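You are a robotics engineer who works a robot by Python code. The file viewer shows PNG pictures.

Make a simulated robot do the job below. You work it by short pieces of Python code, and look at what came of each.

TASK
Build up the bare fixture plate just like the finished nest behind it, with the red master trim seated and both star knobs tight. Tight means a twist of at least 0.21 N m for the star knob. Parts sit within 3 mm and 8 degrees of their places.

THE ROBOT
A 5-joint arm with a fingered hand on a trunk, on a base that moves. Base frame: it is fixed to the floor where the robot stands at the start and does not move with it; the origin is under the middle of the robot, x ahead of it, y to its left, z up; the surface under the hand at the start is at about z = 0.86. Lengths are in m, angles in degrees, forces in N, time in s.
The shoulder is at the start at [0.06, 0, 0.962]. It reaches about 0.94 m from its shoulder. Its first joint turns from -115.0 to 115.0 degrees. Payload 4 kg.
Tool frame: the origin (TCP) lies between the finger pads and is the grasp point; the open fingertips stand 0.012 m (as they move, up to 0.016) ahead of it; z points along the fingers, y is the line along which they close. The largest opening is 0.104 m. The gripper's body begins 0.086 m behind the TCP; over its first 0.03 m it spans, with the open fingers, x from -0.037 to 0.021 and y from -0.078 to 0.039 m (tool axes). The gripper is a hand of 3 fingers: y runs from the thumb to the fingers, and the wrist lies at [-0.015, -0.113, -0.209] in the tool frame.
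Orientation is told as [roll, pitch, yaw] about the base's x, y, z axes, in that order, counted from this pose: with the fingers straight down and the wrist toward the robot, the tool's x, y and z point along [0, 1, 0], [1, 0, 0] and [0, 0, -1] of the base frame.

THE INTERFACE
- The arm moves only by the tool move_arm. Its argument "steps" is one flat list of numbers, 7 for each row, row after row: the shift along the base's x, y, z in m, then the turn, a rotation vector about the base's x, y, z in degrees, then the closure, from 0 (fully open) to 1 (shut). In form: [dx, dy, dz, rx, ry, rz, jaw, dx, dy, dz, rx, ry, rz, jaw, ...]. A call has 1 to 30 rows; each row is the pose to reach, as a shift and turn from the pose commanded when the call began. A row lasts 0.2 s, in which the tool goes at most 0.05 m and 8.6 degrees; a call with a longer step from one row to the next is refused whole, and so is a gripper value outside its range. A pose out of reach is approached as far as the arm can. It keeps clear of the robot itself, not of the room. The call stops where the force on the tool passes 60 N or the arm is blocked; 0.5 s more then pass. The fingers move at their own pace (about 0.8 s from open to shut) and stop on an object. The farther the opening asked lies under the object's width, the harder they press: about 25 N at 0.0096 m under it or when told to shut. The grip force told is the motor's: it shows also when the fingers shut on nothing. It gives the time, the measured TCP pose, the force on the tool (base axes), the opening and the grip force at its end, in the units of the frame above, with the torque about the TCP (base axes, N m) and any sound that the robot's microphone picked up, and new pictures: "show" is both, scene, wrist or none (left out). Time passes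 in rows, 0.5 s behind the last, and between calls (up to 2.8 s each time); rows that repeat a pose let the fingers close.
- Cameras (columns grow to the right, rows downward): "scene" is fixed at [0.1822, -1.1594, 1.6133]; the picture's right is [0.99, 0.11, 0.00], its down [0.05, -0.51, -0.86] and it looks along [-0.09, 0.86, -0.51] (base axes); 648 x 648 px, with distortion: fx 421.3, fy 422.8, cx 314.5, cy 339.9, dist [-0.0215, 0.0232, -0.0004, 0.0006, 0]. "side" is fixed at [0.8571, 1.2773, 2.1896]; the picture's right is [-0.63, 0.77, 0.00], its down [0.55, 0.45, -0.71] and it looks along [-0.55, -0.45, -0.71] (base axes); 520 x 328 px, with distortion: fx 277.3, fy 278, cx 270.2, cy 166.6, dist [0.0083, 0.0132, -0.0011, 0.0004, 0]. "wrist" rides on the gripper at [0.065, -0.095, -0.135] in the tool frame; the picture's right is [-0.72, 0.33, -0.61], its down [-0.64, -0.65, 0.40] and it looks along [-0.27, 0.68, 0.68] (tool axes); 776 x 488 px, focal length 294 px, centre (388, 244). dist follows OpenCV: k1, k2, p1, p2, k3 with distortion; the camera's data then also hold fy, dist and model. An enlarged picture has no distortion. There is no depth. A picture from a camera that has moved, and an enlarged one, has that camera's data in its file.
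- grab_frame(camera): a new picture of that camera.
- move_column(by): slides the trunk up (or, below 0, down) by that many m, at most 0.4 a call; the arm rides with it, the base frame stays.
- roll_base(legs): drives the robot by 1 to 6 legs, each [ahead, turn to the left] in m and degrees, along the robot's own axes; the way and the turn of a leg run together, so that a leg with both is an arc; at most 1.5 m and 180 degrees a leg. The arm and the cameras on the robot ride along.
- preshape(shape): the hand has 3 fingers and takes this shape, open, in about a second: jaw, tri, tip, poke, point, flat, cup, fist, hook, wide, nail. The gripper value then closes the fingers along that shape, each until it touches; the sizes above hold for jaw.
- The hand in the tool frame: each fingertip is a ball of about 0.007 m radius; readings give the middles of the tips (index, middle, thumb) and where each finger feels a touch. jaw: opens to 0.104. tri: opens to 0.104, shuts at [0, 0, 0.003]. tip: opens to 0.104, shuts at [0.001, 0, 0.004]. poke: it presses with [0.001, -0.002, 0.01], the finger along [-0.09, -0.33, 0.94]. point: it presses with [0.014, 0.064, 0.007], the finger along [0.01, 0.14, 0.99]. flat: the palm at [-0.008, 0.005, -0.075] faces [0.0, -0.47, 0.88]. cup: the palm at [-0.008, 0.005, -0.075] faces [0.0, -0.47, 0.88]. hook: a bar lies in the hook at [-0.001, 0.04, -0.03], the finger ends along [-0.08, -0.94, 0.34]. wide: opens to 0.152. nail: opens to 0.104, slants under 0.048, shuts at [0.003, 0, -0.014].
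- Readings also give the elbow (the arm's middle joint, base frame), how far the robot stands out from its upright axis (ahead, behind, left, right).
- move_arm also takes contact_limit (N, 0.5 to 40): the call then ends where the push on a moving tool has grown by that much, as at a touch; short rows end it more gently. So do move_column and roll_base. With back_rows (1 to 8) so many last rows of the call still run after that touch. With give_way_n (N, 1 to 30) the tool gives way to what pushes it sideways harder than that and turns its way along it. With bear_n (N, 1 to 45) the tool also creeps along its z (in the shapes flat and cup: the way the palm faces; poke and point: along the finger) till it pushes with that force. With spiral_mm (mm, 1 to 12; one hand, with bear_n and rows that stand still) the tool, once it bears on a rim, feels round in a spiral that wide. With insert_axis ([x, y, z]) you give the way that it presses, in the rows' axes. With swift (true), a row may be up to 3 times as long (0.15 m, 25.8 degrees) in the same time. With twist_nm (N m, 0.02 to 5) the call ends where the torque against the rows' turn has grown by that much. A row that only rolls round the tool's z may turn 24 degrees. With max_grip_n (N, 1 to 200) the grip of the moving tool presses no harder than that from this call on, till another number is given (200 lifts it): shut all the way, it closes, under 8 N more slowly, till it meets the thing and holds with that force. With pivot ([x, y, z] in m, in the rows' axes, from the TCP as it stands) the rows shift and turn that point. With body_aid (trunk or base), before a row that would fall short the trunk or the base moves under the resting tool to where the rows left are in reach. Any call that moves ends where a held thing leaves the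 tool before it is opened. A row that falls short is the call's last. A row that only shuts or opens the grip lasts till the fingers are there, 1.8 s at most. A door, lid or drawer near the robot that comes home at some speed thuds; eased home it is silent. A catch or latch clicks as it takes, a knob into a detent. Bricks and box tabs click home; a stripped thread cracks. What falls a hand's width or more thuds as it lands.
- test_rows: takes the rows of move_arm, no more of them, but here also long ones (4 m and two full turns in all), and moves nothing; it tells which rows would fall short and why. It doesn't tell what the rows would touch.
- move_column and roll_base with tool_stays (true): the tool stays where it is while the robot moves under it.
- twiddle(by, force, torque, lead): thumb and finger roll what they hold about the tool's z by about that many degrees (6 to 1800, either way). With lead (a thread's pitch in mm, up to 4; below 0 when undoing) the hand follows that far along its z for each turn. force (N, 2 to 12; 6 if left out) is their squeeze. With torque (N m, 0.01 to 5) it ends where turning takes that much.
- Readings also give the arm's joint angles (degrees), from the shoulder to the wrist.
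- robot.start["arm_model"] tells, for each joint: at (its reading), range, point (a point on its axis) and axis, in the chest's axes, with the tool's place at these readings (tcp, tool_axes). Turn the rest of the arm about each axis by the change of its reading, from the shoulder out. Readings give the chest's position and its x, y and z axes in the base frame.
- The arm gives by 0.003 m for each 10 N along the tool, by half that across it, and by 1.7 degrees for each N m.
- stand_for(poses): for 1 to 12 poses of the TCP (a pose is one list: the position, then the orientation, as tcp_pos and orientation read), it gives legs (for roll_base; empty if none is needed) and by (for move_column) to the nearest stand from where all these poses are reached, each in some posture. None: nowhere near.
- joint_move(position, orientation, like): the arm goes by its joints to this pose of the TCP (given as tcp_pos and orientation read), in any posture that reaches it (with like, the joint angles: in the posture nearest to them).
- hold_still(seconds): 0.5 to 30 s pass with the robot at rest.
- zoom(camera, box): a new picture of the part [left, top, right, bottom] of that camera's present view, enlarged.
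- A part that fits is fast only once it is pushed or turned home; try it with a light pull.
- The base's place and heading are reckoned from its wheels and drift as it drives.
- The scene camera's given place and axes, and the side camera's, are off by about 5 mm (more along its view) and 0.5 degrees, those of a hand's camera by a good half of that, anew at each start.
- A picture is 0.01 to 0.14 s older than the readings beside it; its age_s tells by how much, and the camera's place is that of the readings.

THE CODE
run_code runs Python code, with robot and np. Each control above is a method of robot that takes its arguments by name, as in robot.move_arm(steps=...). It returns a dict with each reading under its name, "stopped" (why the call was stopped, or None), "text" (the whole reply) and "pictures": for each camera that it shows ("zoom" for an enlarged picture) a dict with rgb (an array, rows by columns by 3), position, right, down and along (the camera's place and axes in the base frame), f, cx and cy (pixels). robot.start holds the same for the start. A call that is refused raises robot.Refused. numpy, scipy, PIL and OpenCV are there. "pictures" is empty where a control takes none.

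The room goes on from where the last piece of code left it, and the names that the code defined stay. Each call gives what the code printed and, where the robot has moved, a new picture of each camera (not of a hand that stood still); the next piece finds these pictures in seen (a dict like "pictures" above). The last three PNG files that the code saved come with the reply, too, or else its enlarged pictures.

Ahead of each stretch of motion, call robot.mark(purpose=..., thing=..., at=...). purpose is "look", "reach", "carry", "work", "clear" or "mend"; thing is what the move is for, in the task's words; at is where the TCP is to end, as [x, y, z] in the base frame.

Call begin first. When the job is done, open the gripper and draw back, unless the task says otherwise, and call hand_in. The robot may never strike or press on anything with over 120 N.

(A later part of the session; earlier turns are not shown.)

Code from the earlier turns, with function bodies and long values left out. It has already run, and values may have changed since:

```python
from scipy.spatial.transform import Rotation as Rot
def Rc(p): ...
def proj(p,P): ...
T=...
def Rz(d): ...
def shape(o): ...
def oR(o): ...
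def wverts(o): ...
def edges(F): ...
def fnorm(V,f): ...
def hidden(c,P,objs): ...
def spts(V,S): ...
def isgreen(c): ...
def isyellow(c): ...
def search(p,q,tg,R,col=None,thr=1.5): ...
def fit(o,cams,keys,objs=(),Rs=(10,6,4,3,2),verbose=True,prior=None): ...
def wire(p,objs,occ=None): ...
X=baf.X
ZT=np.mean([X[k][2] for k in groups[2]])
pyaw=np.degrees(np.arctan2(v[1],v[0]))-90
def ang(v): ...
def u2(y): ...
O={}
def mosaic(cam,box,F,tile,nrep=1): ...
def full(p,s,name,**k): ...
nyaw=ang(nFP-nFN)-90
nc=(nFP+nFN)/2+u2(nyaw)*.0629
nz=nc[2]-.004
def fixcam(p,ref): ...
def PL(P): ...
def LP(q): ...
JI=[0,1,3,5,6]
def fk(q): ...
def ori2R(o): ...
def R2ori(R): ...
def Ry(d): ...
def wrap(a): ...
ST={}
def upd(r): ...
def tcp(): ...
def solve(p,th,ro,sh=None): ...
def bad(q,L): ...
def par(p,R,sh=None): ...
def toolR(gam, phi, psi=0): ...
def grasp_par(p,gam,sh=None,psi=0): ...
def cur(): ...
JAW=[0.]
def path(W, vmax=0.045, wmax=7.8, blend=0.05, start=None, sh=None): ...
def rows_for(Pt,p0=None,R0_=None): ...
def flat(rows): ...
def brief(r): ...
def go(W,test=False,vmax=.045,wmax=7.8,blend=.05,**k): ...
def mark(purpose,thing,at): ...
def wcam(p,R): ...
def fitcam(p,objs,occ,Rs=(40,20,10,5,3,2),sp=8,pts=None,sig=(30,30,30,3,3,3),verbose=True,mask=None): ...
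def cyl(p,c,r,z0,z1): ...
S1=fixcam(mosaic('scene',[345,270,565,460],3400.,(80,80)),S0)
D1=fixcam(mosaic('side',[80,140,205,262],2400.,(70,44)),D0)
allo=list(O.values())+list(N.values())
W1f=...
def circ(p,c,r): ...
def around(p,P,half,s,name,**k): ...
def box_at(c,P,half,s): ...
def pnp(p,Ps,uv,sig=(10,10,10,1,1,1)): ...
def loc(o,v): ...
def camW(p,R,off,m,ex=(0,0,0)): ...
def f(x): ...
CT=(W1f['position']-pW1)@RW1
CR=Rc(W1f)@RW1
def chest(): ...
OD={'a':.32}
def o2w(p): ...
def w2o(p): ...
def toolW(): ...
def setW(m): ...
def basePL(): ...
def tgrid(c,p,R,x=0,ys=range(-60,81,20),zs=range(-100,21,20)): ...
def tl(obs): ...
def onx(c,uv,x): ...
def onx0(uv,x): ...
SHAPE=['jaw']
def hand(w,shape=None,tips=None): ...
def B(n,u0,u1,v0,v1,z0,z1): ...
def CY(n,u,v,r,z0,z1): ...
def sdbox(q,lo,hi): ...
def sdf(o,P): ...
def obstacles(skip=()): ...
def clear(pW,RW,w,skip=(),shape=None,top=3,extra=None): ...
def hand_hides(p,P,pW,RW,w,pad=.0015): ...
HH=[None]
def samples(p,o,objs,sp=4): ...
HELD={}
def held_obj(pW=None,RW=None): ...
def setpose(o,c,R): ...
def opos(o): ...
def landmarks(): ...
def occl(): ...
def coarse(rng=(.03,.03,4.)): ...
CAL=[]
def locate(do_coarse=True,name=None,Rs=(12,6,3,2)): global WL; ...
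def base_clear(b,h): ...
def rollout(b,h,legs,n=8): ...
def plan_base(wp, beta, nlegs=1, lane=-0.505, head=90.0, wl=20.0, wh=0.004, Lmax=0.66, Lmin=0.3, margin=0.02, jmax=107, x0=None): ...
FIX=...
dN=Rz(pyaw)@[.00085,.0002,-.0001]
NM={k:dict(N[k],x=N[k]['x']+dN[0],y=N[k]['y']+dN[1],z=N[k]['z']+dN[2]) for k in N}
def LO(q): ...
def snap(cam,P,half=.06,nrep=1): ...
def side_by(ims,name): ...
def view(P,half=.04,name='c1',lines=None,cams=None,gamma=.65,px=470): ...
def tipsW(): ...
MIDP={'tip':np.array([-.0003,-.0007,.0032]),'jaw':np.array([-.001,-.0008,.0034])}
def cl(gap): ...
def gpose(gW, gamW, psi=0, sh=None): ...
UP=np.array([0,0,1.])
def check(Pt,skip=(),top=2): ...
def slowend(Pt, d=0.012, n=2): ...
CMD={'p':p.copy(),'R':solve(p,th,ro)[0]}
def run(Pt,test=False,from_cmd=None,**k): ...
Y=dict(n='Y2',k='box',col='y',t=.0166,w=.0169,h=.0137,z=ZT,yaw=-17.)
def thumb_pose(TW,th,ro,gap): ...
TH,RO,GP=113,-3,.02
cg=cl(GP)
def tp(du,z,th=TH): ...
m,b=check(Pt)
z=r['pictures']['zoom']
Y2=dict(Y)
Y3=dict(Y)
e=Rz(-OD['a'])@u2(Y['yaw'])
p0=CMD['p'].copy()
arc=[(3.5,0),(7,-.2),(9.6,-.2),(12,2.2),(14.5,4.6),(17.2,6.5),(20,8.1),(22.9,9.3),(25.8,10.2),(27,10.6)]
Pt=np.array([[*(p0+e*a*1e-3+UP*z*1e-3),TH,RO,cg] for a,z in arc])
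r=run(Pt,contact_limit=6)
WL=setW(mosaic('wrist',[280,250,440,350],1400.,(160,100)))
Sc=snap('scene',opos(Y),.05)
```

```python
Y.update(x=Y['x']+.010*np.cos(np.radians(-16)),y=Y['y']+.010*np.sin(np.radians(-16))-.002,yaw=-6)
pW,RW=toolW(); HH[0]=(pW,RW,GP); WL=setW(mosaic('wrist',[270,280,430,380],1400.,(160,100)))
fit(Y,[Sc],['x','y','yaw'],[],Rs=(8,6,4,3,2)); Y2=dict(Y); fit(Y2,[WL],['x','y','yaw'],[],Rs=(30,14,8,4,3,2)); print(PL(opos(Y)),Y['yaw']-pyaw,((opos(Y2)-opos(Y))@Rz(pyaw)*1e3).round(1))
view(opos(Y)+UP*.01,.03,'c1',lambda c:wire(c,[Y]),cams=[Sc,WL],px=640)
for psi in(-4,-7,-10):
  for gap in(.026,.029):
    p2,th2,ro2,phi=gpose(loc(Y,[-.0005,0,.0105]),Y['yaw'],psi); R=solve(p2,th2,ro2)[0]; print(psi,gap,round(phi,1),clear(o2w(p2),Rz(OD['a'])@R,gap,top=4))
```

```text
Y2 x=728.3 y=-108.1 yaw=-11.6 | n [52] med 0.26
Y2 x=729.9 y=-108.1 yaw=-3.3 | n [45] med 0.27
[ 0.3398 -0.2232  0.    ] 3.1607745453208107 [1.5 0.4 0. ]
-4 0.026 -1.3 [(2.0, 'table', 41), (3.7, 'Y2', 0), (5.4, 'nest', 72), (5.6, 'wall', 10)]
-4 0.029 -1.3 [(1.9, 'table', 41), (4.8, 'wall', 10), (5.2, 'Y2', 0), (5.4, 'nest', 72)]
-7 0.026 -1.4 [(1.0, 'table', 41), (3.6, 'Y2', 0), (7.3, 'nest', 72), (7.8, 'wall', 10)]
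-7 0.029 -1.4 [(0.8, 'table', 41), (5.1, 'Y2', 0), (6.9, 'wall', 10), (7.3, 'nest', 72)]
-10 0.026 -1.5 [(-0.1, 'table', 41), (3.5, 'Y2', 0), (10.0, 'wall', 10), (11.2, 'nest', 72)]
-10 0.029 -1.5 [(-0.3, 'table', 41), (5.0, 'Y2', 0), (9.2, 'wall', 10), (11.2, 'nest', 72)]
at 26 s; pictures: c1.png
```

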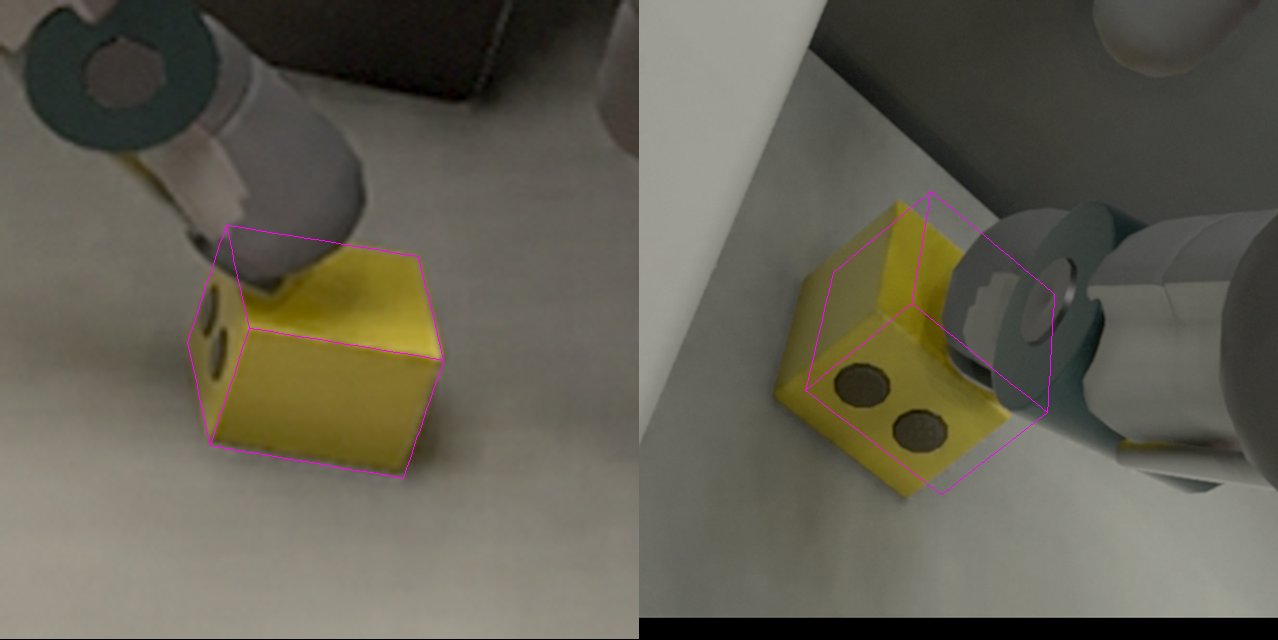

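```python
HH[0]=None
PLATE=dict(B('plate',-.0745,.0745,-.169,.169,0,.011)); fit(PLATE,[S1,D1,W1f],['x','y','yaw','t','w','h'],allo,Rs=(3,2,2))
NPL=dict(B('n_plate',.2155,.3645,-.169,.169,.070,.081)); NPL['z']=nz-.011; fit(NPL,[S1,D1,W1f],['x','y','z','yaw','t','w','h'],allo,Rs=(4,3,2,2))
NM['plate']=PLATE; NM['n_plate']=NPL
def occl(): return [o for o in list(O.values())+list(NM.values())+[FIX[k] for k in('ntrim',)] if o['k']!='cyl']
def locate(do_coarse=True,name=None,Rs=(12,6,3,2),sig=(5,5,1.5,.15,.15,.7)):
    global WL
    if do_coarse: coarse()
    m=setW(mosaic('wrist',[0,0,660,488],1000.,(240,151))); pW,RW=toolW(); HH[0]=(pW,RW,ST['gripper_width']+.002)
    if HELD: held_obj()
    W_=fitcam(m,landmarks(),occl(),Rs=Rs,sig=sig)
    Rw=Rc(W_).T@CR; pw=W_['position']-Rw@CT; rv=np.degrees(Rot.from_matrix(Rw@RW.T).as_rotvec())
    if len(W_['edges'][0])<120 or np.abs(rv[:2]).max()>1.0 or abs(pw[2]-pW[2])>.005: print('LOCATE REJECTED',((pw-pW)*1e3).round(1),rv.round(2)); WL=m
    else:
        WL=W_; p,R=tcp(); OD['a']+=rv[2]; OD['t']=pw-Rz(OD['a'])@p; CAL.append((p,R,pw,Rw,dict(OD)))
        HH[0]=(pw,Rw,HH[0][2]); u,h=basePL()
        print('tool corr',((pw-pW)@Rz(pyaw)*1e3).round(1),rv.round(2),'dz',round(OD['t'][2]*1e3,1),'base',u.round(4),round(h,2))
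    if name: full(WL,.5,name,lines=wire(WL,landmarks(),occl()),pts=proj(WL,[X[k] for k in T]),tick=20)
    return WL
p0=CMD['p'].copy(); p2,th2,ro2,phi=gpose(loc(Y,[-.0005,0,.0105]),Y['yaw'],-5); c2=cl(.029)
Pt=path([[*(p0+UP*.012-e*.003),TH,RO,cg],[*(p2+UP*.026-e*.004),126,0,c2],[*(p2+UP*.024),th2,ro2,c2]],vmax=.008,wmax=5,blend=.005); m,b=check(Pt,skip=('Y2',))
mark('mend','yellow sensor',Pt[-1])
if m>2 and not b:
    r=run(Pt); locate(False,'c2'); view(opos(Y)+UP*.015,.035,'c1',lambda c:[circ(c,t,.007) for t in tipsW()]+wire(c,[Y]),cams=[snap('scene',opos(Y),.05),WL],px=640)
```

```text
plate x=456.9 y=194.7 yaw=-14.8 t=149.1 w=339.2 h=11.1 | n [173, 183, 90] med 0.34
n_plate x=737.4 y=120.5 z=929.6 yaw=-14.8 t=149.5 w=336.3 h=11.0 | n [160, 166, 86] med 0.24
clear: riser/12 wall/17 wall/18 wall/18 wall/16 wall/11 wall/7 wall/6
t 27.6 tcp [0.732, -0.0951, 0.8999] [-1.5, -4.9, -11.2] F [1.0, -1.1, 0.5] T [-0.05, 0.01, 0.01] w 0.0275 g 0.1 j [87.2, 64.5, 0.0, 70.6, 0.0, 2.9, -2.4] stop None
    joints allow a turn about the tool's z of: [0.0, 0.0]
    err [-0.1 -1.5 -0.2] [-0.1  0.1  0.2]
cam shift [ 1.41  0.3  -1.06 -0.07  0.1  -0.25] n 104 med 0.37 inl 0.93
LOCATE REJECTED [ 0.8 -0.2 -1.1] [-0.07  0.1  -0.25]
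at 28 s; pictures: scene, wrist, side, c2.png, c1.png
```

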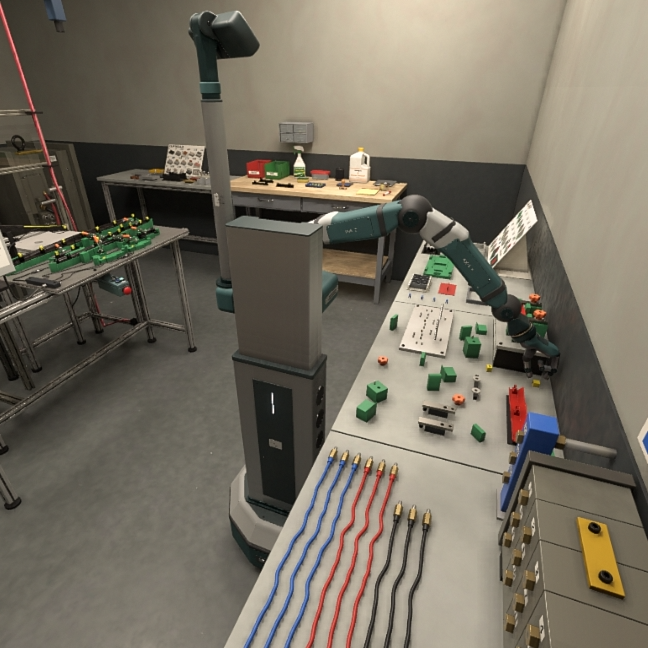

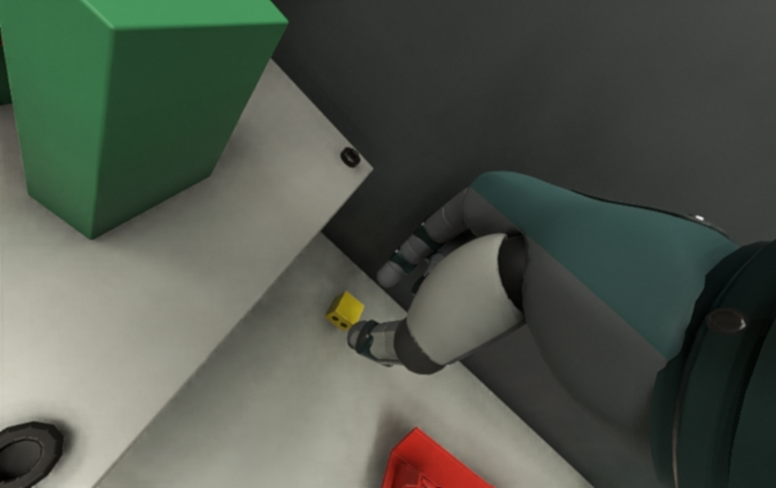

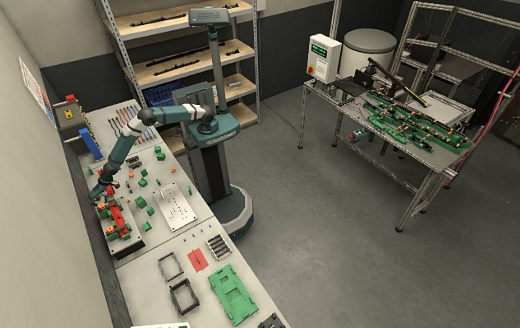

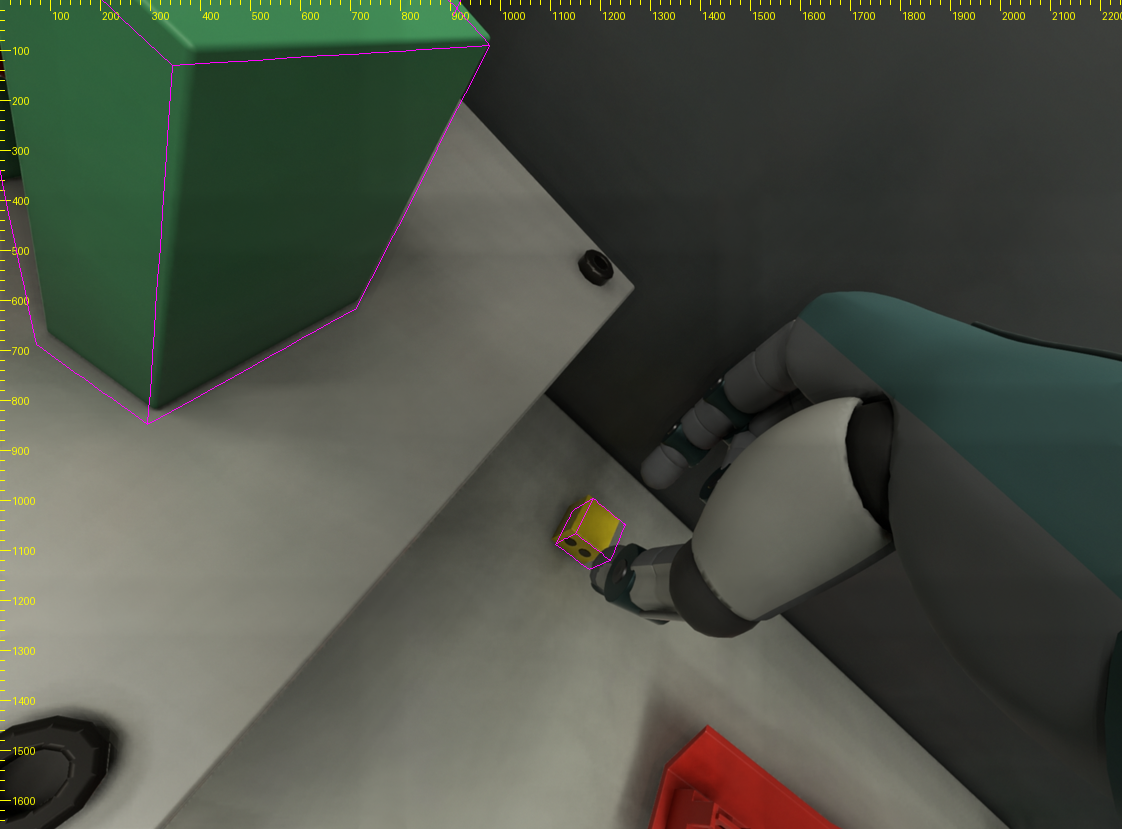

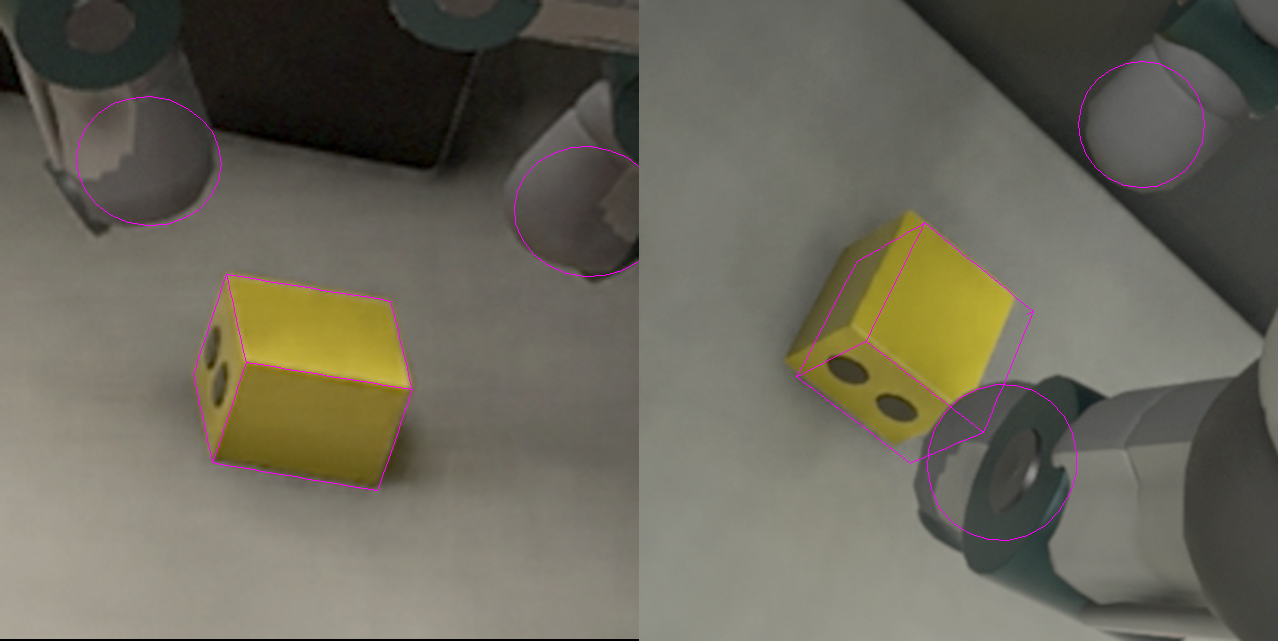

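```python
lib5=r'''
def samples(p,o,objs,sp=4):
    V,F=wverts(o); c=p['position']; fr=[(c-V[f[0]])@fnorm(V,f)>0 for f in F]; S=[]; H,W=p['rgb'].shape[:2]; tt=np.linspace(0,1,81)
    for (a,b),fs in edges(F).items():
        if not any(fr[i] for i in fs): continue
        P=V[a]+np.outer(tt,V[b]-V[a]); ok=(P-c)@p['along']>.02
        if ok.sum()<3: continue
        q=proj(p,P[ok]); t=tt[ok]; ok=(q[:,0]>3)&(q[:,1]>3)&(q[:,0]<W-4)&(q[:,1]<H-4)
        if ok.sum()<3: continue
        q=q[ok]; t=t[ok]; s=np.linalg.norm(q-q[0],axis=1); L=s[-1]; n=min(int((L-4)/sp),30)
        if n<1: continue
        for x in np.interp(2+(np.arange(n)+.5)/n*(L-4),s,t): S.append((a,b,x,all(fr[i] for i in fs)))
    if not S: return np.zeros((0,4))
    S=np.array(S,float); P=spts(V,S); ok=~hidden(c,P,[o]+[x for x in objs if x is not o])
    if HH[0] is not None: ok&=~hand_hides(p,P,*HH[0])
    return S[ok]
def match(p,o,objs,R,sp=4):
    S=samples(p,o,objs,sp)
    if len(S)==0: return None
    V,F=wverts(o); P=spts(V,S); q=proj(p,P); tg=proj(p,P+1e-3*(V[S[:,1].astype(int)]-V[S[:,0].astype(int)]))-q; tg/=np.linalg.norm(tg,axis=1)[:,None]
    sc=p['f']/np.median((P-p['position'])@p['along'])/4000
    m,n,ok=search(p,q,tg,R*max(1,min(sc,4)),{'g':isgreen,'y':isyellow,'r':isred}.get(o.get('col','g')))
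    if ok.sum()==0: return None
    return S[ok],m[ok],n[ok]
def isred(c): return (c[...,0]>1.5*c[...,1])&(c[...,0]>1.5*c[...,2])
def wire(p,objs,occ=None):
    L=[]
    for o in objs:
        V,F=wverts(o); c=p['position']
        for (a,b) in edges(F):
            t=np.linspace(0,1,13)[:,None]; P=V[a]*(1-t)+V[b]*t; d=(P-c)@p['along']>.02; h=hidden(c,(P[1:]+P[:-1])/2,occ or objs)|~d[1:]|~d[:-1]; q=np.clip(proj(p,P),-1e4,1e4)
            L+=[[q[i],q[i+1]] for i in range(12) if not h[i]]
    return L
'''
open('lib5.py','w').write(lib5); exec(lib5)
locate(False,'c2',Rs=(20,12,6,3,2)); view(opos(Y)+UP*.015,.035,'c1',lambda c:[circ(c,t,.007) for t in tipsW()]+wire(c,[Y]),cams=[snap('scene',opos(Y),.05),WL],px=640)
print('tips in part frame',((tipsW()-opos(Y))@oR(Y)*1e3).round(1))
```

```text
cam shift [-2.48 -0.08 -0.11 -0.32 -0.35 -0.06] n 274 med 0.69 inl 0.67
tool corr [-1.6 -1.3  0.9] [-0.32 -0.35 -0.06] dz -0.7 base [-0.3947 -0.3168] 88.56
tips in part frame [[ 19.6  -2.2  36. ]
 [ -9.9  -9.6  85.2]
 [-23.6  -2.8  33.9]]
at 28 s; pictures: c2.png, c1.png
```

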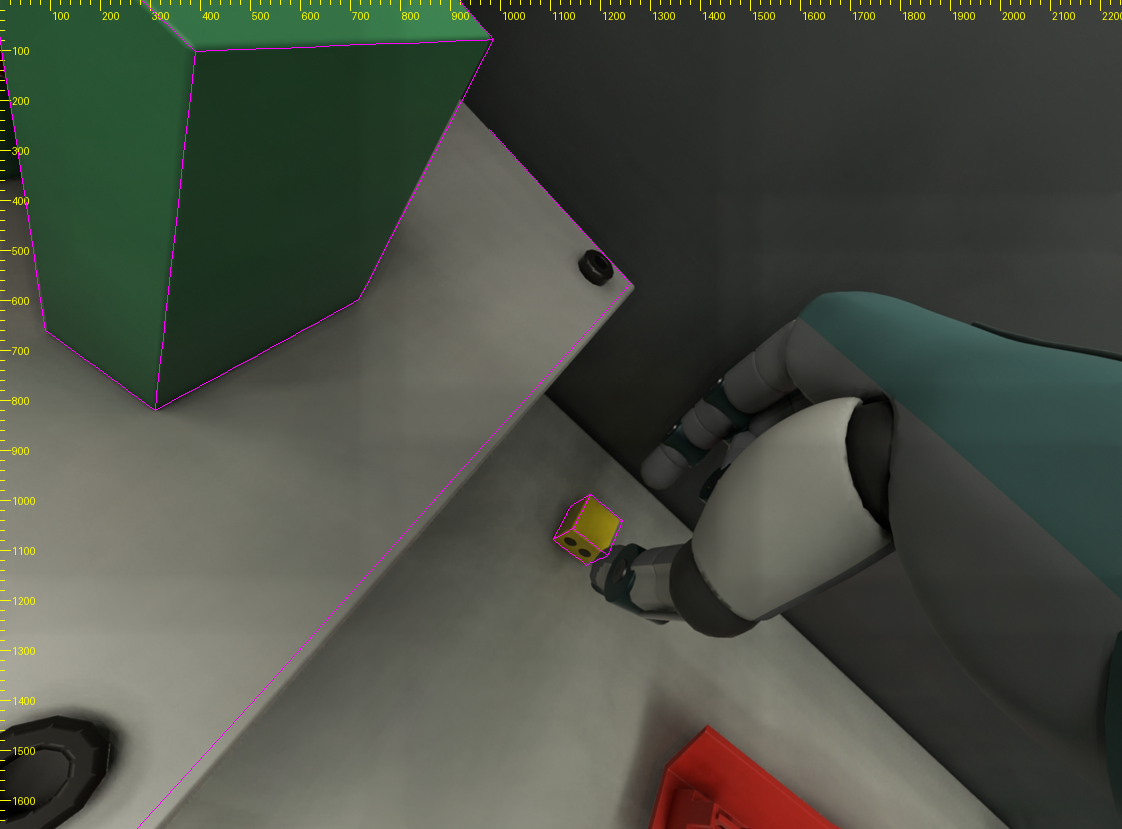

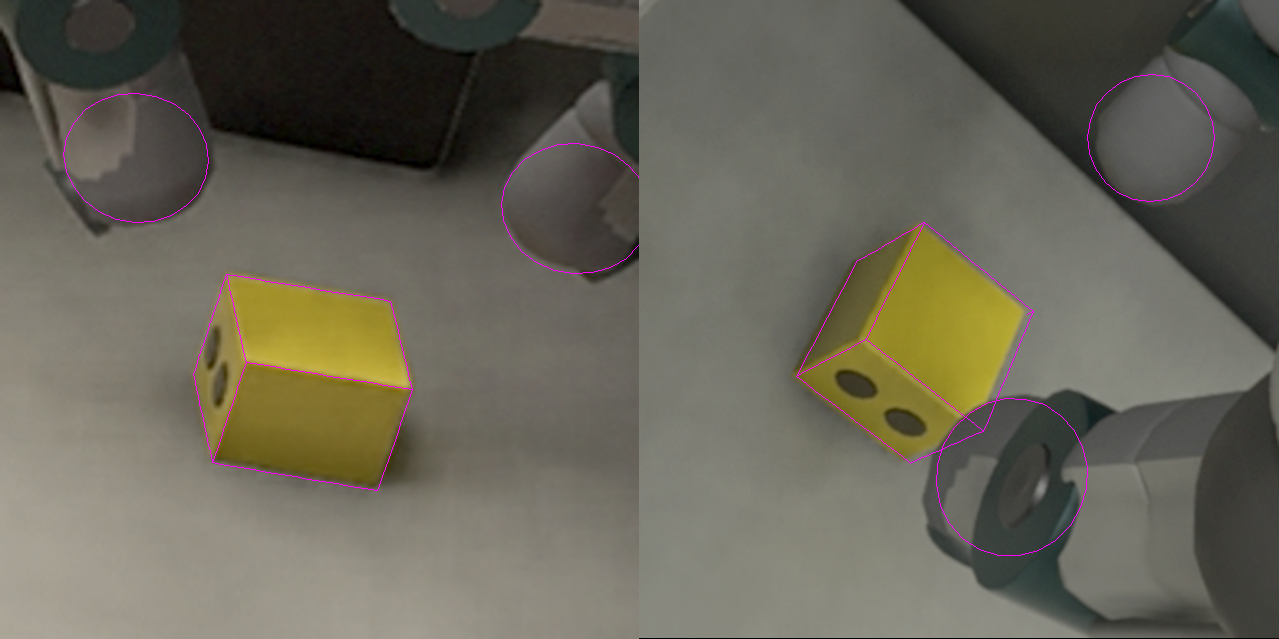

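```python
q=nc+dN; NPL.update(x=q[0],y=q[1],z=nz-.0111,t=PLATE['t'],w=PLATE['w'],h=.011,yaw=nyaw)
def run(Pt,test=False,from_cmd=False,**k):
    n=int(np.ceil(len(Pt)/30))
    for ch in np.array_split(Pt,n):
        rows=rows_for(ch,CMD['p'],CMD['R']) if from_cmd else rows_for(ch)
        if test: print(len(Pt),robot.test_rows(steps=flat(rows))['text']); return
        r=upd(robot.move_arm(steps=flat(rows),**k)); JAW[0]=rows[-1][6]; brief(r); CMD.clear()
        if r['stopped'] or 'bear_n' in k or 'give_way_n' in k: break
        CMD.update(p=ch[-1][:3].copy(),R=solve(ch[-1][:3],ch[-1][3],ch[-1][4])[0])
        print('    err',((tcp()[0]-CMD['p'])@Rz(pyaw-OD['a'])*1e3).round(1),np.degrees(Rot.from_matrix(tcp()[1]@CMD['R'].T).as_rotvec()).round(1))
    return r
def brief(r):
    print('t',r['time_s'],'tcp',r['tcp_pos'],r['orientation'],'F',r['wrist_force'],'T',r['ft_torque'],'w',r['gripper_width'],'g',r['grasp_force'],'j',[r['joint angles'][i] for i in JI],'stop',r['stopped'])
    known=('time_s','tcp_pos','orientation','wrist_force','ft_torque','gripper_width','grasp_force','shape','fingertips','joint angles','elbow','trunk travel','robot x','stands out','chest','joints allow')
    for l in r['text'].split('\n'):
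        if not l.startswith(known): print('   ',l)
p2,th2,ro2,phi=gpose(loc(Y,[0,0,.0108]),Y['yaw'],-4)
Pt=np.array([[*(p2+UP*z),th2,ro2,c2] for z in(.02,.014,.008,.003,0)]); m,b=check(Pt)
mark('mend','yellow sensor',p2); r=run(Pt,contact_limit=3)
locate(False); view(opos(Y)+UP*.012,.03,'c1',lambda c:[circ(c,t,.007) for t in tipsW()]+wire(c,[Y]),cams=[snap('scene',opos(Y),.05),WL],px=560)
print('tips in part frame',((tipsW()-opos(Y))@oR(Y)*1e3).round(1))
```

```text
clear: wall/4 wall/4 wall/4 wall/4 table/2
t 29.1 tcp [0.7314, -0.0926, 0.874] [-1.3, -4.3, -11.3] F [0.6, 0.3, 0.6] T [-0.01, 0.03, -0.03] w 0.0275 g 0.0 j [87.0, 68.1, 67.8, 2.8, -2.0] stop None
    err [-3.5 -0.6 -1.5] [-0.1 -0.3  0. ]
cam shift [ 0.94  0.19  0.36 -0.22 -0.38  0.  ] n 265 med 0.54 inl 0.82
tool corr [1.8 0.2 1.3] [-0.22 -0.38  0.  ] dz 0.6 base [-0.393  -0.3167] 88.57
tips in part frame [[ 20.2   0.2  11.2]
 [ -8.7  -7.4  60.6]
 [-22.9  -0.3   9.4]]
at 29 s; pictures: scene, wrist, side, c1.png
```

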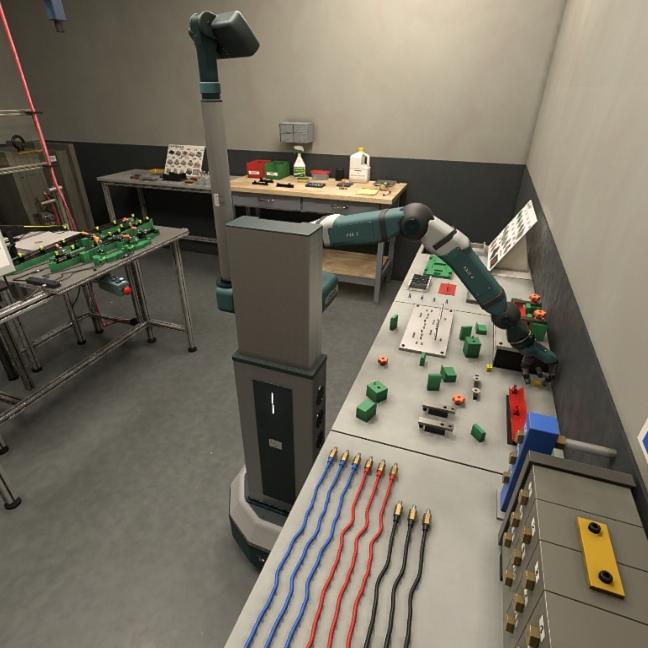

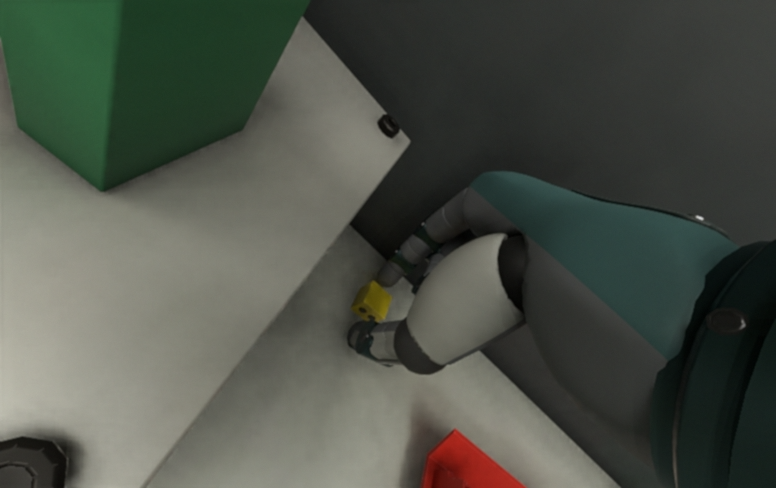

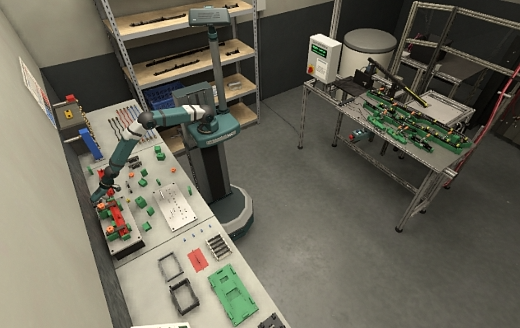

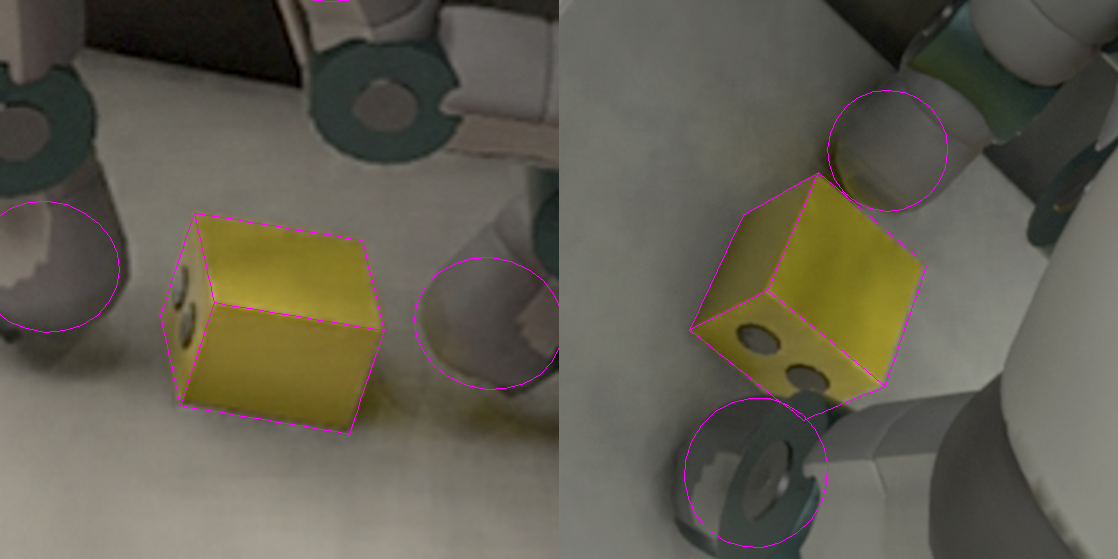

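```python
def setest(p,R): ST['tcp_raw']=ST['tcp_pos']; ST['tcp_pos']=list(p); ST['orientation']=list(R2ori(R))
def run(Pt,test=False,from_cmd=False,**k):
    n=int(np.ceil(len(Pt)/30))
    for ch in np.array_split(Pt,n):
        rows=rows_for(ch,CMD['p'],CMD['R']) if from_cmd else rows_for(ch)
        if test: print(len(Pt),robot.test_rows(steps=flat(rows))['text']); return
        r=upd(robot.move_arm(steps=flat(rows),**k)); JAW[0]=rows[-1][6]; brief(r); CMD.clear()
        if r['stopped'] or 'bear_n' in k or 'give_way_n' in k: break
        CMD.update(p=ch[-1][:3].copy(),R=solve(ch[-1][:3],ch[-1][3],ch[-1][4])[0]); d=tcp()[0]-CMD['p']; dr=Rot.from_matrix(tcp()[1]@CMD['R'].T).as_rotvec()
        print('    err',(d@Rz(pyaw-OD['a'])*1e3).round(1),np.degrees(dr).round(1))
        if np.linalg.norm(d)<.003 and np.linalg.norm(r['wrist_force'])<2.5: setest(CMD['p']+.3*d,Rot.from_rotvec(.5*dr).as_matrix()@CMD['R'])
    return r
def grip(c,n=1,**k):
    r=upd(robot.move_arm(steps=[0,0,0,0,0,0,c]*n,**k)); JAW[0]=c; brief(r); print('    tips',r['fingertips']); return r
def keep(f,*a,**k):
    p,R=tcp(); r=f(*a,**k)
    if np.linalg.norm(tcp()[0]-p)<.004: setest(p,R)
    return r
def attach(o,w):
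    pW,RW=toolW(); HELD.clear(); HELD.update(o=o,p=(opos(o)-pW)@RW,R=RW.T@oR(o),w=w)
c0=cur(); mark('mend','yellow sensor',c0[:3])
r=run(np.array([[*(c0[:3]+e*.0008+UP*.0005),c0[3],c0[4],cl(.024)],[*(c0[:3]+e*.0008+UP*.0005),c0[3],c0[4],cl(.019)],[*(c0[:3]+e*.0008+UP*.0005),c0[3],c0[4],1],[*(c0[:3]+e*.0008+UP*.0005),c0[3],c0[4],1]]),max_grip_n=10); print(r['fingertips'])
WL=setW(mosaic('wrist',[300,250,460,350],1400.,(160,100)))
view(opos(Y)+UP*.012,.03,'c1',lambda c:[circ(c,t,.007) for t in tipsW()]+wire(c,[Y]),cams=[snap('scene',opos(Y),.05),WL],px=560)
```

```text
t 31.0 tcp [0.7339, -0.0924, 0.8757] [-1.3, -4.3, -11.3] F [-0.2, -1.0, -0.1] T [0.01, 0.03, -0.01] w 0.0168 g 10.2 j [87.0, 68.2, 67.3, 3.2, -2.0] stop None
    mean force: [0.17, -0.05, -0.48]
    touch: [[0.0011, 0.0079, 0.0031], -, [-0.0002, -0.0092, 0.0021]]
    err [1.6 0.8 1.2] [ 0. -0.  0.]
[[0.0003, 0.0127, 0.003], [-0.008, -0.0036, -0.0562], [-0.0002, -0.0144, 0.0013]]
at 31 s; pictures: scene, wrist, side, c1.png
```

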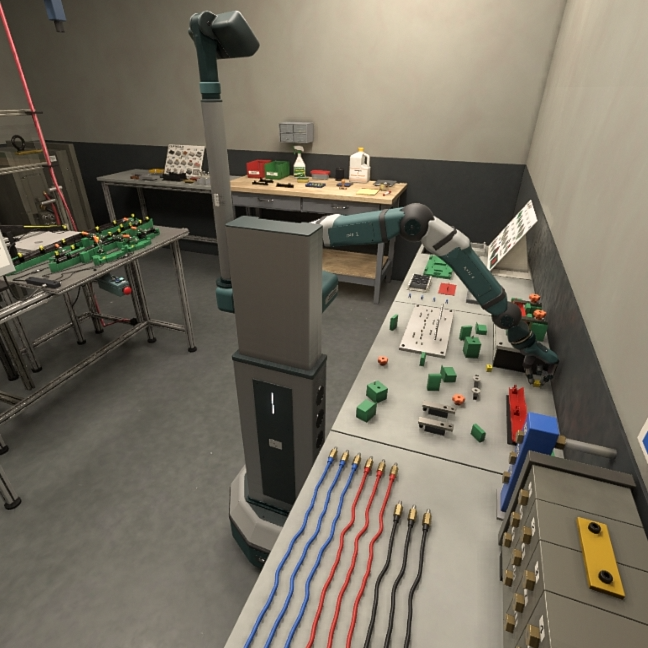

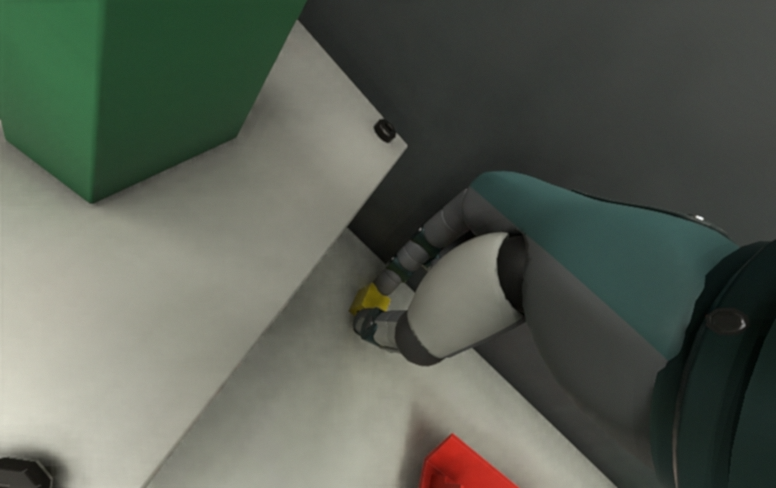

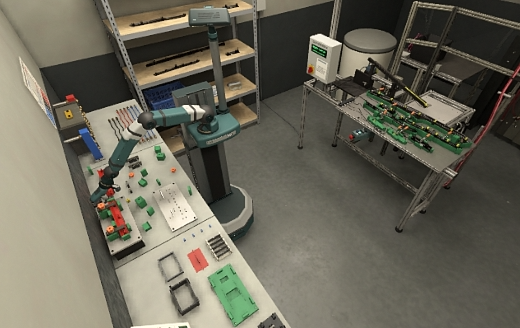

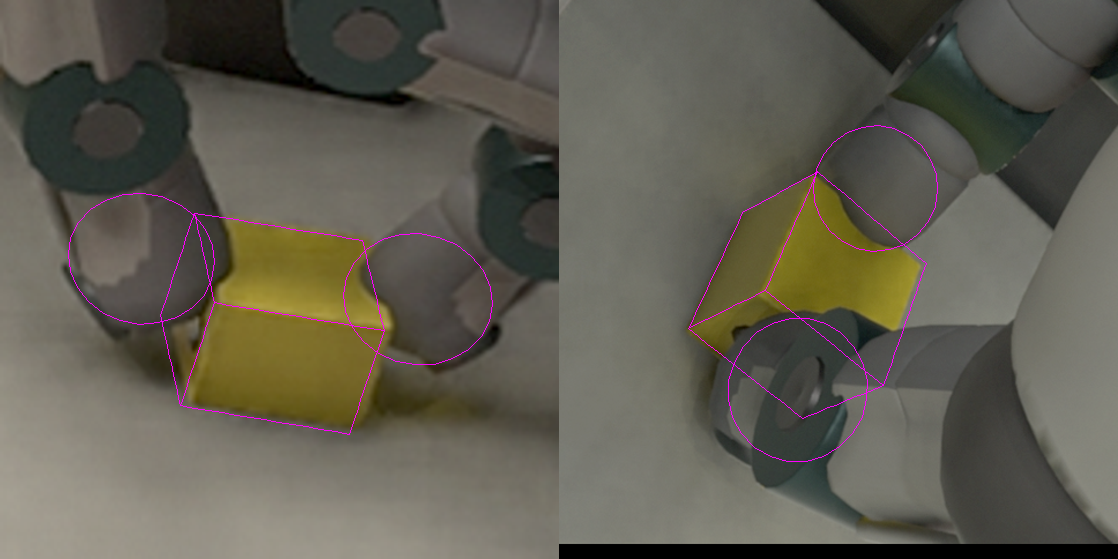

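```python
pW,RW=toolW(); HH[0]=(pW,RW,.0168); Sc=snap('scene',opos(Y),.04)
fit(Y,[Sc,WL],['x','y','z','yaw','rx','ry'],[],Rs=(6,4,3,2),prior={'rx':.3,'ry':.3,'z':.3}); attach(Y,.0168); print(HELD['p'],(tipsW()-opos(Y))@oR(Y)*1e3)
res=[]
for u in np.arange(0,.31,.02):
    for v in np.arange(-.44,-.14,.02):
        g=LP([u,v,.0135]); s,h=chest(); be=ang(w2o(g)-s)+OD['a']
        try:
            pa,tha,roa,fa=gpose(g,be+43,5); pb,thb,rob,fb=gpose(LP([u,v,.009]),be-45,0)
        except Exception as ex: continue
        Ra,qa,La,_=solve(pa,tha,roa); Rb,qb,Lb,_=solve(pb,thb,rob)
        if bad(qa,La) or bad(qb,Lb): continue
        ca=clear(o2w(pa),Rz(OD['a'])@Ra,.035,skip=('Y2','table'),top=1)[0]; cb=clear(o2w(pb),Rz(OD['a'])@Rb,.035,skip=('Y2','table'),top=1)[0]
        res.append((min(ca[0],cb[0]),round(u,2),round(v,2),ca[:2],cb[:2],round(fa),round(fb)))
for x in sorted(res)[::-1][:8]: print(x)
```

```text
Y2 x=728.0 y=-107.8 z=860.7 yaw=-11.8 rx=-0.5 ry=-1.0 | n [42, 134] med 0.37
[ 0.0003 -0.0016  0.0146] [[ 13.6142   0.257   12.4279]
 [ -6.0016  -7.0822  70.7423]
 [-13.5377  -0.2858  12.5981]]
(21.7, np.float64(0.0), np.float64(-0.34), (21.7, 'G3'), (21.9, 'G3'), -35, 38)
(19.6, np.float64(0.0), np.float64(-0.32), (25.9, 'G2'), (19.6, 'G3'), -35, 38)
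(12.1, np.float64(0.0), np.float64(-0.36), (12.1, 'G3'), (30.7, 'G3'), -35, 38)
(10.1, np.float64(0.02), np.float64(-0.28), (10.1, 'G2'), (15.2, 'G2'), -35, 38)
(8.8, np.float64(0.0), np.float64(-0.3), (8.8, 'G2'), (23.9, 'G3'), -35, 38)
(8.1, np.float64(0.12), np.float64(-0.2), (8.1, 'CH'), (10.0, 'SM'), -36, 40)
(6.8, np.float64(0.2), np.float64(-0.4), (6.8, 'trim'), (10.9, 'K2'), -36, 41)
(5.9, np.float64(0.2), np.float64(-0.42), (5.9, 'trim'), (12.4, 'K2'), -36, 41)
at 31 s; pictures: 236_zoom.png
```

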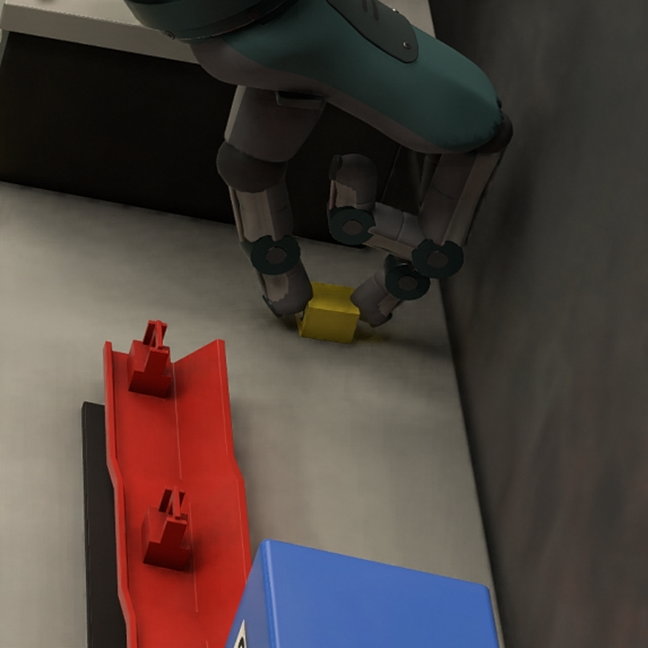

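```python
from scipy.optimize import brentq
spot=LP([0,-.335,.009])
g2=brentq(lambda g:gpose(spot,g,0)[3]-45,-85,-50); g1=g2+90
def lowest(p,R):
    V,F=shape(HELD['o']); return (o2w(p)+(HELD['p']+V@HELD['R'].T)@(Rz(OD['a'])@R).T)[:,2].min()
pa,tha,roa,fa=gpose(spot+UP*.006,g1,-4); Ra=solve(pa,tha,roa)[0]; pa=pa+UP*(ZT-lowest(pa,Ra)); print(g1,g2,fa,tha,roa,(Rz(OD['a'])@Ra@HELD['R']).round(2))
c0=cur()
Pt=path([[*(c0[:3]+UP*.03-e*.008),c0[3],c0[4],1],[*LO([.24,-.27,.11]),135,c0[4]-8,1],[*LO([.04,-.335,.115]),tha,roa+8,1],[*(pa+UP*.025),tha,roa,1]],vmax=.035,blend=.06); Pt=np.r_[[np.r_[c0[:3]+UP*.004,c0[3:],1]],Pt]
m,b=check(Pt); mark('mend','yellow sensor',pa)
if not b:
    r=run(Pt); locate(False,'c2')
    held_obj(); cams=[snap('scene',opos(Y),.04),snap('side',opos(Y),.04),WL]; fit(Y,cams,['x','y','z','yaw','rx','ry'],[o for o in occl() if o is not Y],Rs=(6,4,3,2)); old=dict(HELD); attach(Y,.0168); print((HELD['p']-old['p'])*1e3,np.degrees(Rot.from_matrix(HELD['R']@old['R'].T).as_rotvec()))
    view(opos(Y)+UP*.008,.03,'c1',lambda c:[circ(c,t,.007) for t in tipsW()]+wire(c,[Y]),cams=cams)
```

```text
Traceback (most recent call last):
  File "code50", line 4, in <module>
    g2=brentq(lambda g:gpose(spot,g,0)[3]-45,-85,-50); g1=g2+90
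  File "code50", line 4, in <lambda>
    g2=brentq(lambda g:gpose(spot,g,0)[3]-45,-85,-50); g1=g2+90
                       ~~~~~^^^^^^^^^^
  File "code37", line 9, in gpose
    th,ro,phi=grasp_par(p,gamW-OD['a'],sh,psi); R=solve(p,th,ro,sh)[0]; p=w2o(gW)-R@MIDP[SHAPE[0]]
              ~~~~~~~~~^^^^^^^^^^^^^^^^^^^^^^^
ValueError: f(a) and f(b) must have different signs
at 31 s; pictures: none, as the robot has not moved
```

```python
def gam_for(gW,phi,psi=0,flip=False,sh=None):
    s,h=sh or chest(); g=w2o(gW); be=ang(g-s)+(180 if flip else 0)
    def f(ga): R=toolR(ga,phi,psi); return par(g-R@MIDP[SHAPE[0]],R,sh)[2]
    return brentq(f,be-70,be+70)+OD['a']
g2=gam_for(spot,45); g1=g2+90
def lowest(p,R):
    V,F=shape(HELD['o']); return (o2w(p)+(HELD['p']+V@HELD['R'].T)@(Rz(OD['a'])@R).T)[:,2].min()
pa,tha,roa,fa=gpose(spot+UP*.006,g1,-4); Ra=solve(pa,tha,roa)[0]; pa=pa+UP*(ZT-lowest(pa,Ra)); print(g1,g2,fa,tha,roa,(Rz(OD['a'])@Ra@HELD['R']).round(2))
c0=cur()
Pt=path([[*(c0[:3]+UP*.03-e*.008),c0[3],c0[4],1],[*LO([.24,-.27,.11]),135,c0[4]-8,1],[*LO([.04,-.335,.115]),tha,roa+8,1],[*(pa+UP*.025),tha,roa,1]],vmax=.035,blend=.06); Pt=np.r_[[np.r_[c0[:3]+UP*.004,c0[3:],1]],Pt]
m,b=check(Pt); mark('mend','yellow sensor',pa)
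def refit_held(cams=None,Rs=(6,4,3,2),name='c1',half=.04):
    o=held_obj(); c=loc(o,[0,0,o['h']/2]); cams=cams or [snap('scene',c,half),snap('side',c,half),WL]
    fit(o,cams,['x','y','z','yaw','rx','ry'],[x for x in occl() if x is not o],Rs=Rs); old=dict(HELD); attach(o,HELD['w'])
    print('in-hand change',((HELD['p']-old['p'])*1e3).round(1),np.degrees(Rot.from_matrix(HELD['R']@old['R'].T).as_rotvec()).round(1))
    if name: view(c,half,name,lambda c:wire(c,[o]),cams=cams)
    return cams
if not b and m>1 and abs(fa)<42:
    r=run(Pt); locate(False,'c2'); refit_held(half=.03)
```

```text
14.973301135371543 -75.02669886462846 -39.36686214038819 125.02863561788884 -50.5980141519618 [[ 0.97 -0.16 -0.16]
 [ 0.22  0.77  0.6 ]
 [ 0.03 -0.62  0.78]]
clear: table/4 wall/12 wall/33 wall/60 trim/54 trim/54 trim/61 wrail/79 G3/70 G3/53 G3/46 G3/35 G3/19[('j2', 147.2)] G3/22[('j2', 147.3)] table/25[('j2', 147.2)]
at 31 s; pictures: none, as the robot has not moved
```

```python
def column(by,**k):
    p,R=tcp(); z0=ST['chest position'][2]; r=upd(robot.move_column(by=float(by),**k)); brief(r); CMD.clear()
    if not k.get('tool_stays'): setest(p+UP*(ST['chest position'][2]-z0),R)
    return r
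mark('mend','yellow sensor',pa)
column(.065)
c0=cur()
Pt=path([[*LO([.24,-.26,.11]),135,c0[4]-8,1],[*LO([.04,-.335,.115]),tha,roa+8,1],[*(pa+UP*.025),tha,roa,1]],vmax=.04,blend=.06)
m,b=check(Pt)
if not b and m>1:
    r=run(Pt); locate(False,'c2'); refit_held(half=.03)
```

```text
t 32.3 tcp [0.7336, -0.0927, 0.9396] [-1.3, -4.3, -11.3] F [0.6, 0.0, -1.4] T [-0.03, 0.0, 0.0] w 0.0168 g 10.2 j [87.0, 68.4, 67.1, 3.2, -2.0] stop None
    touch: [[0.0019, 0.0074, 0.0028], -, [0.0003, -0.0093, 0.0032]]
clear: wall/26 wall/60 trim/63 trim/61 trim/72 SM/73 G3/59 G3/46 G3/38 G3/20 G3/22 table/25
t 35.1 tcp [0.375, -0.1136, 0.9038] [-39.2, -3.6, 15.2] F [-0.6, -0.3, -0.8] T [0.04, 0.01, 0.01] w 0.0168 g 10.1 j [97.1, 60.1, 140.2, -75.0, -50.6] stop None
    touch: [[0.001, 0.008, 0.0026], -, [-0.0001, -0.0084, 0.0014]]
    err [-0.6  0.1  1.5] [0.1 0.4 0. ]
cam shift [-1.13  1.53  1.14  0.17  0.06  0.16] n 703 med 0.47 inl 0.91
tool corr [-1.4  1.8  0.7] [0.17 0.06 0.16] dz 1.2 base [-0.3934 -0.3155] 88.72
Y2 x=372.5 y=-134.0 z=891.6 yaw=13.3 rx=-34.7 ry=-9.6 | n [49, 91] med 0.26
in-hand change [0.3 0.7 0.8] [-0.4  2.3 -0.6]
at 35 s; pictures: scene, wrist, side, c2.png, c1.png
```

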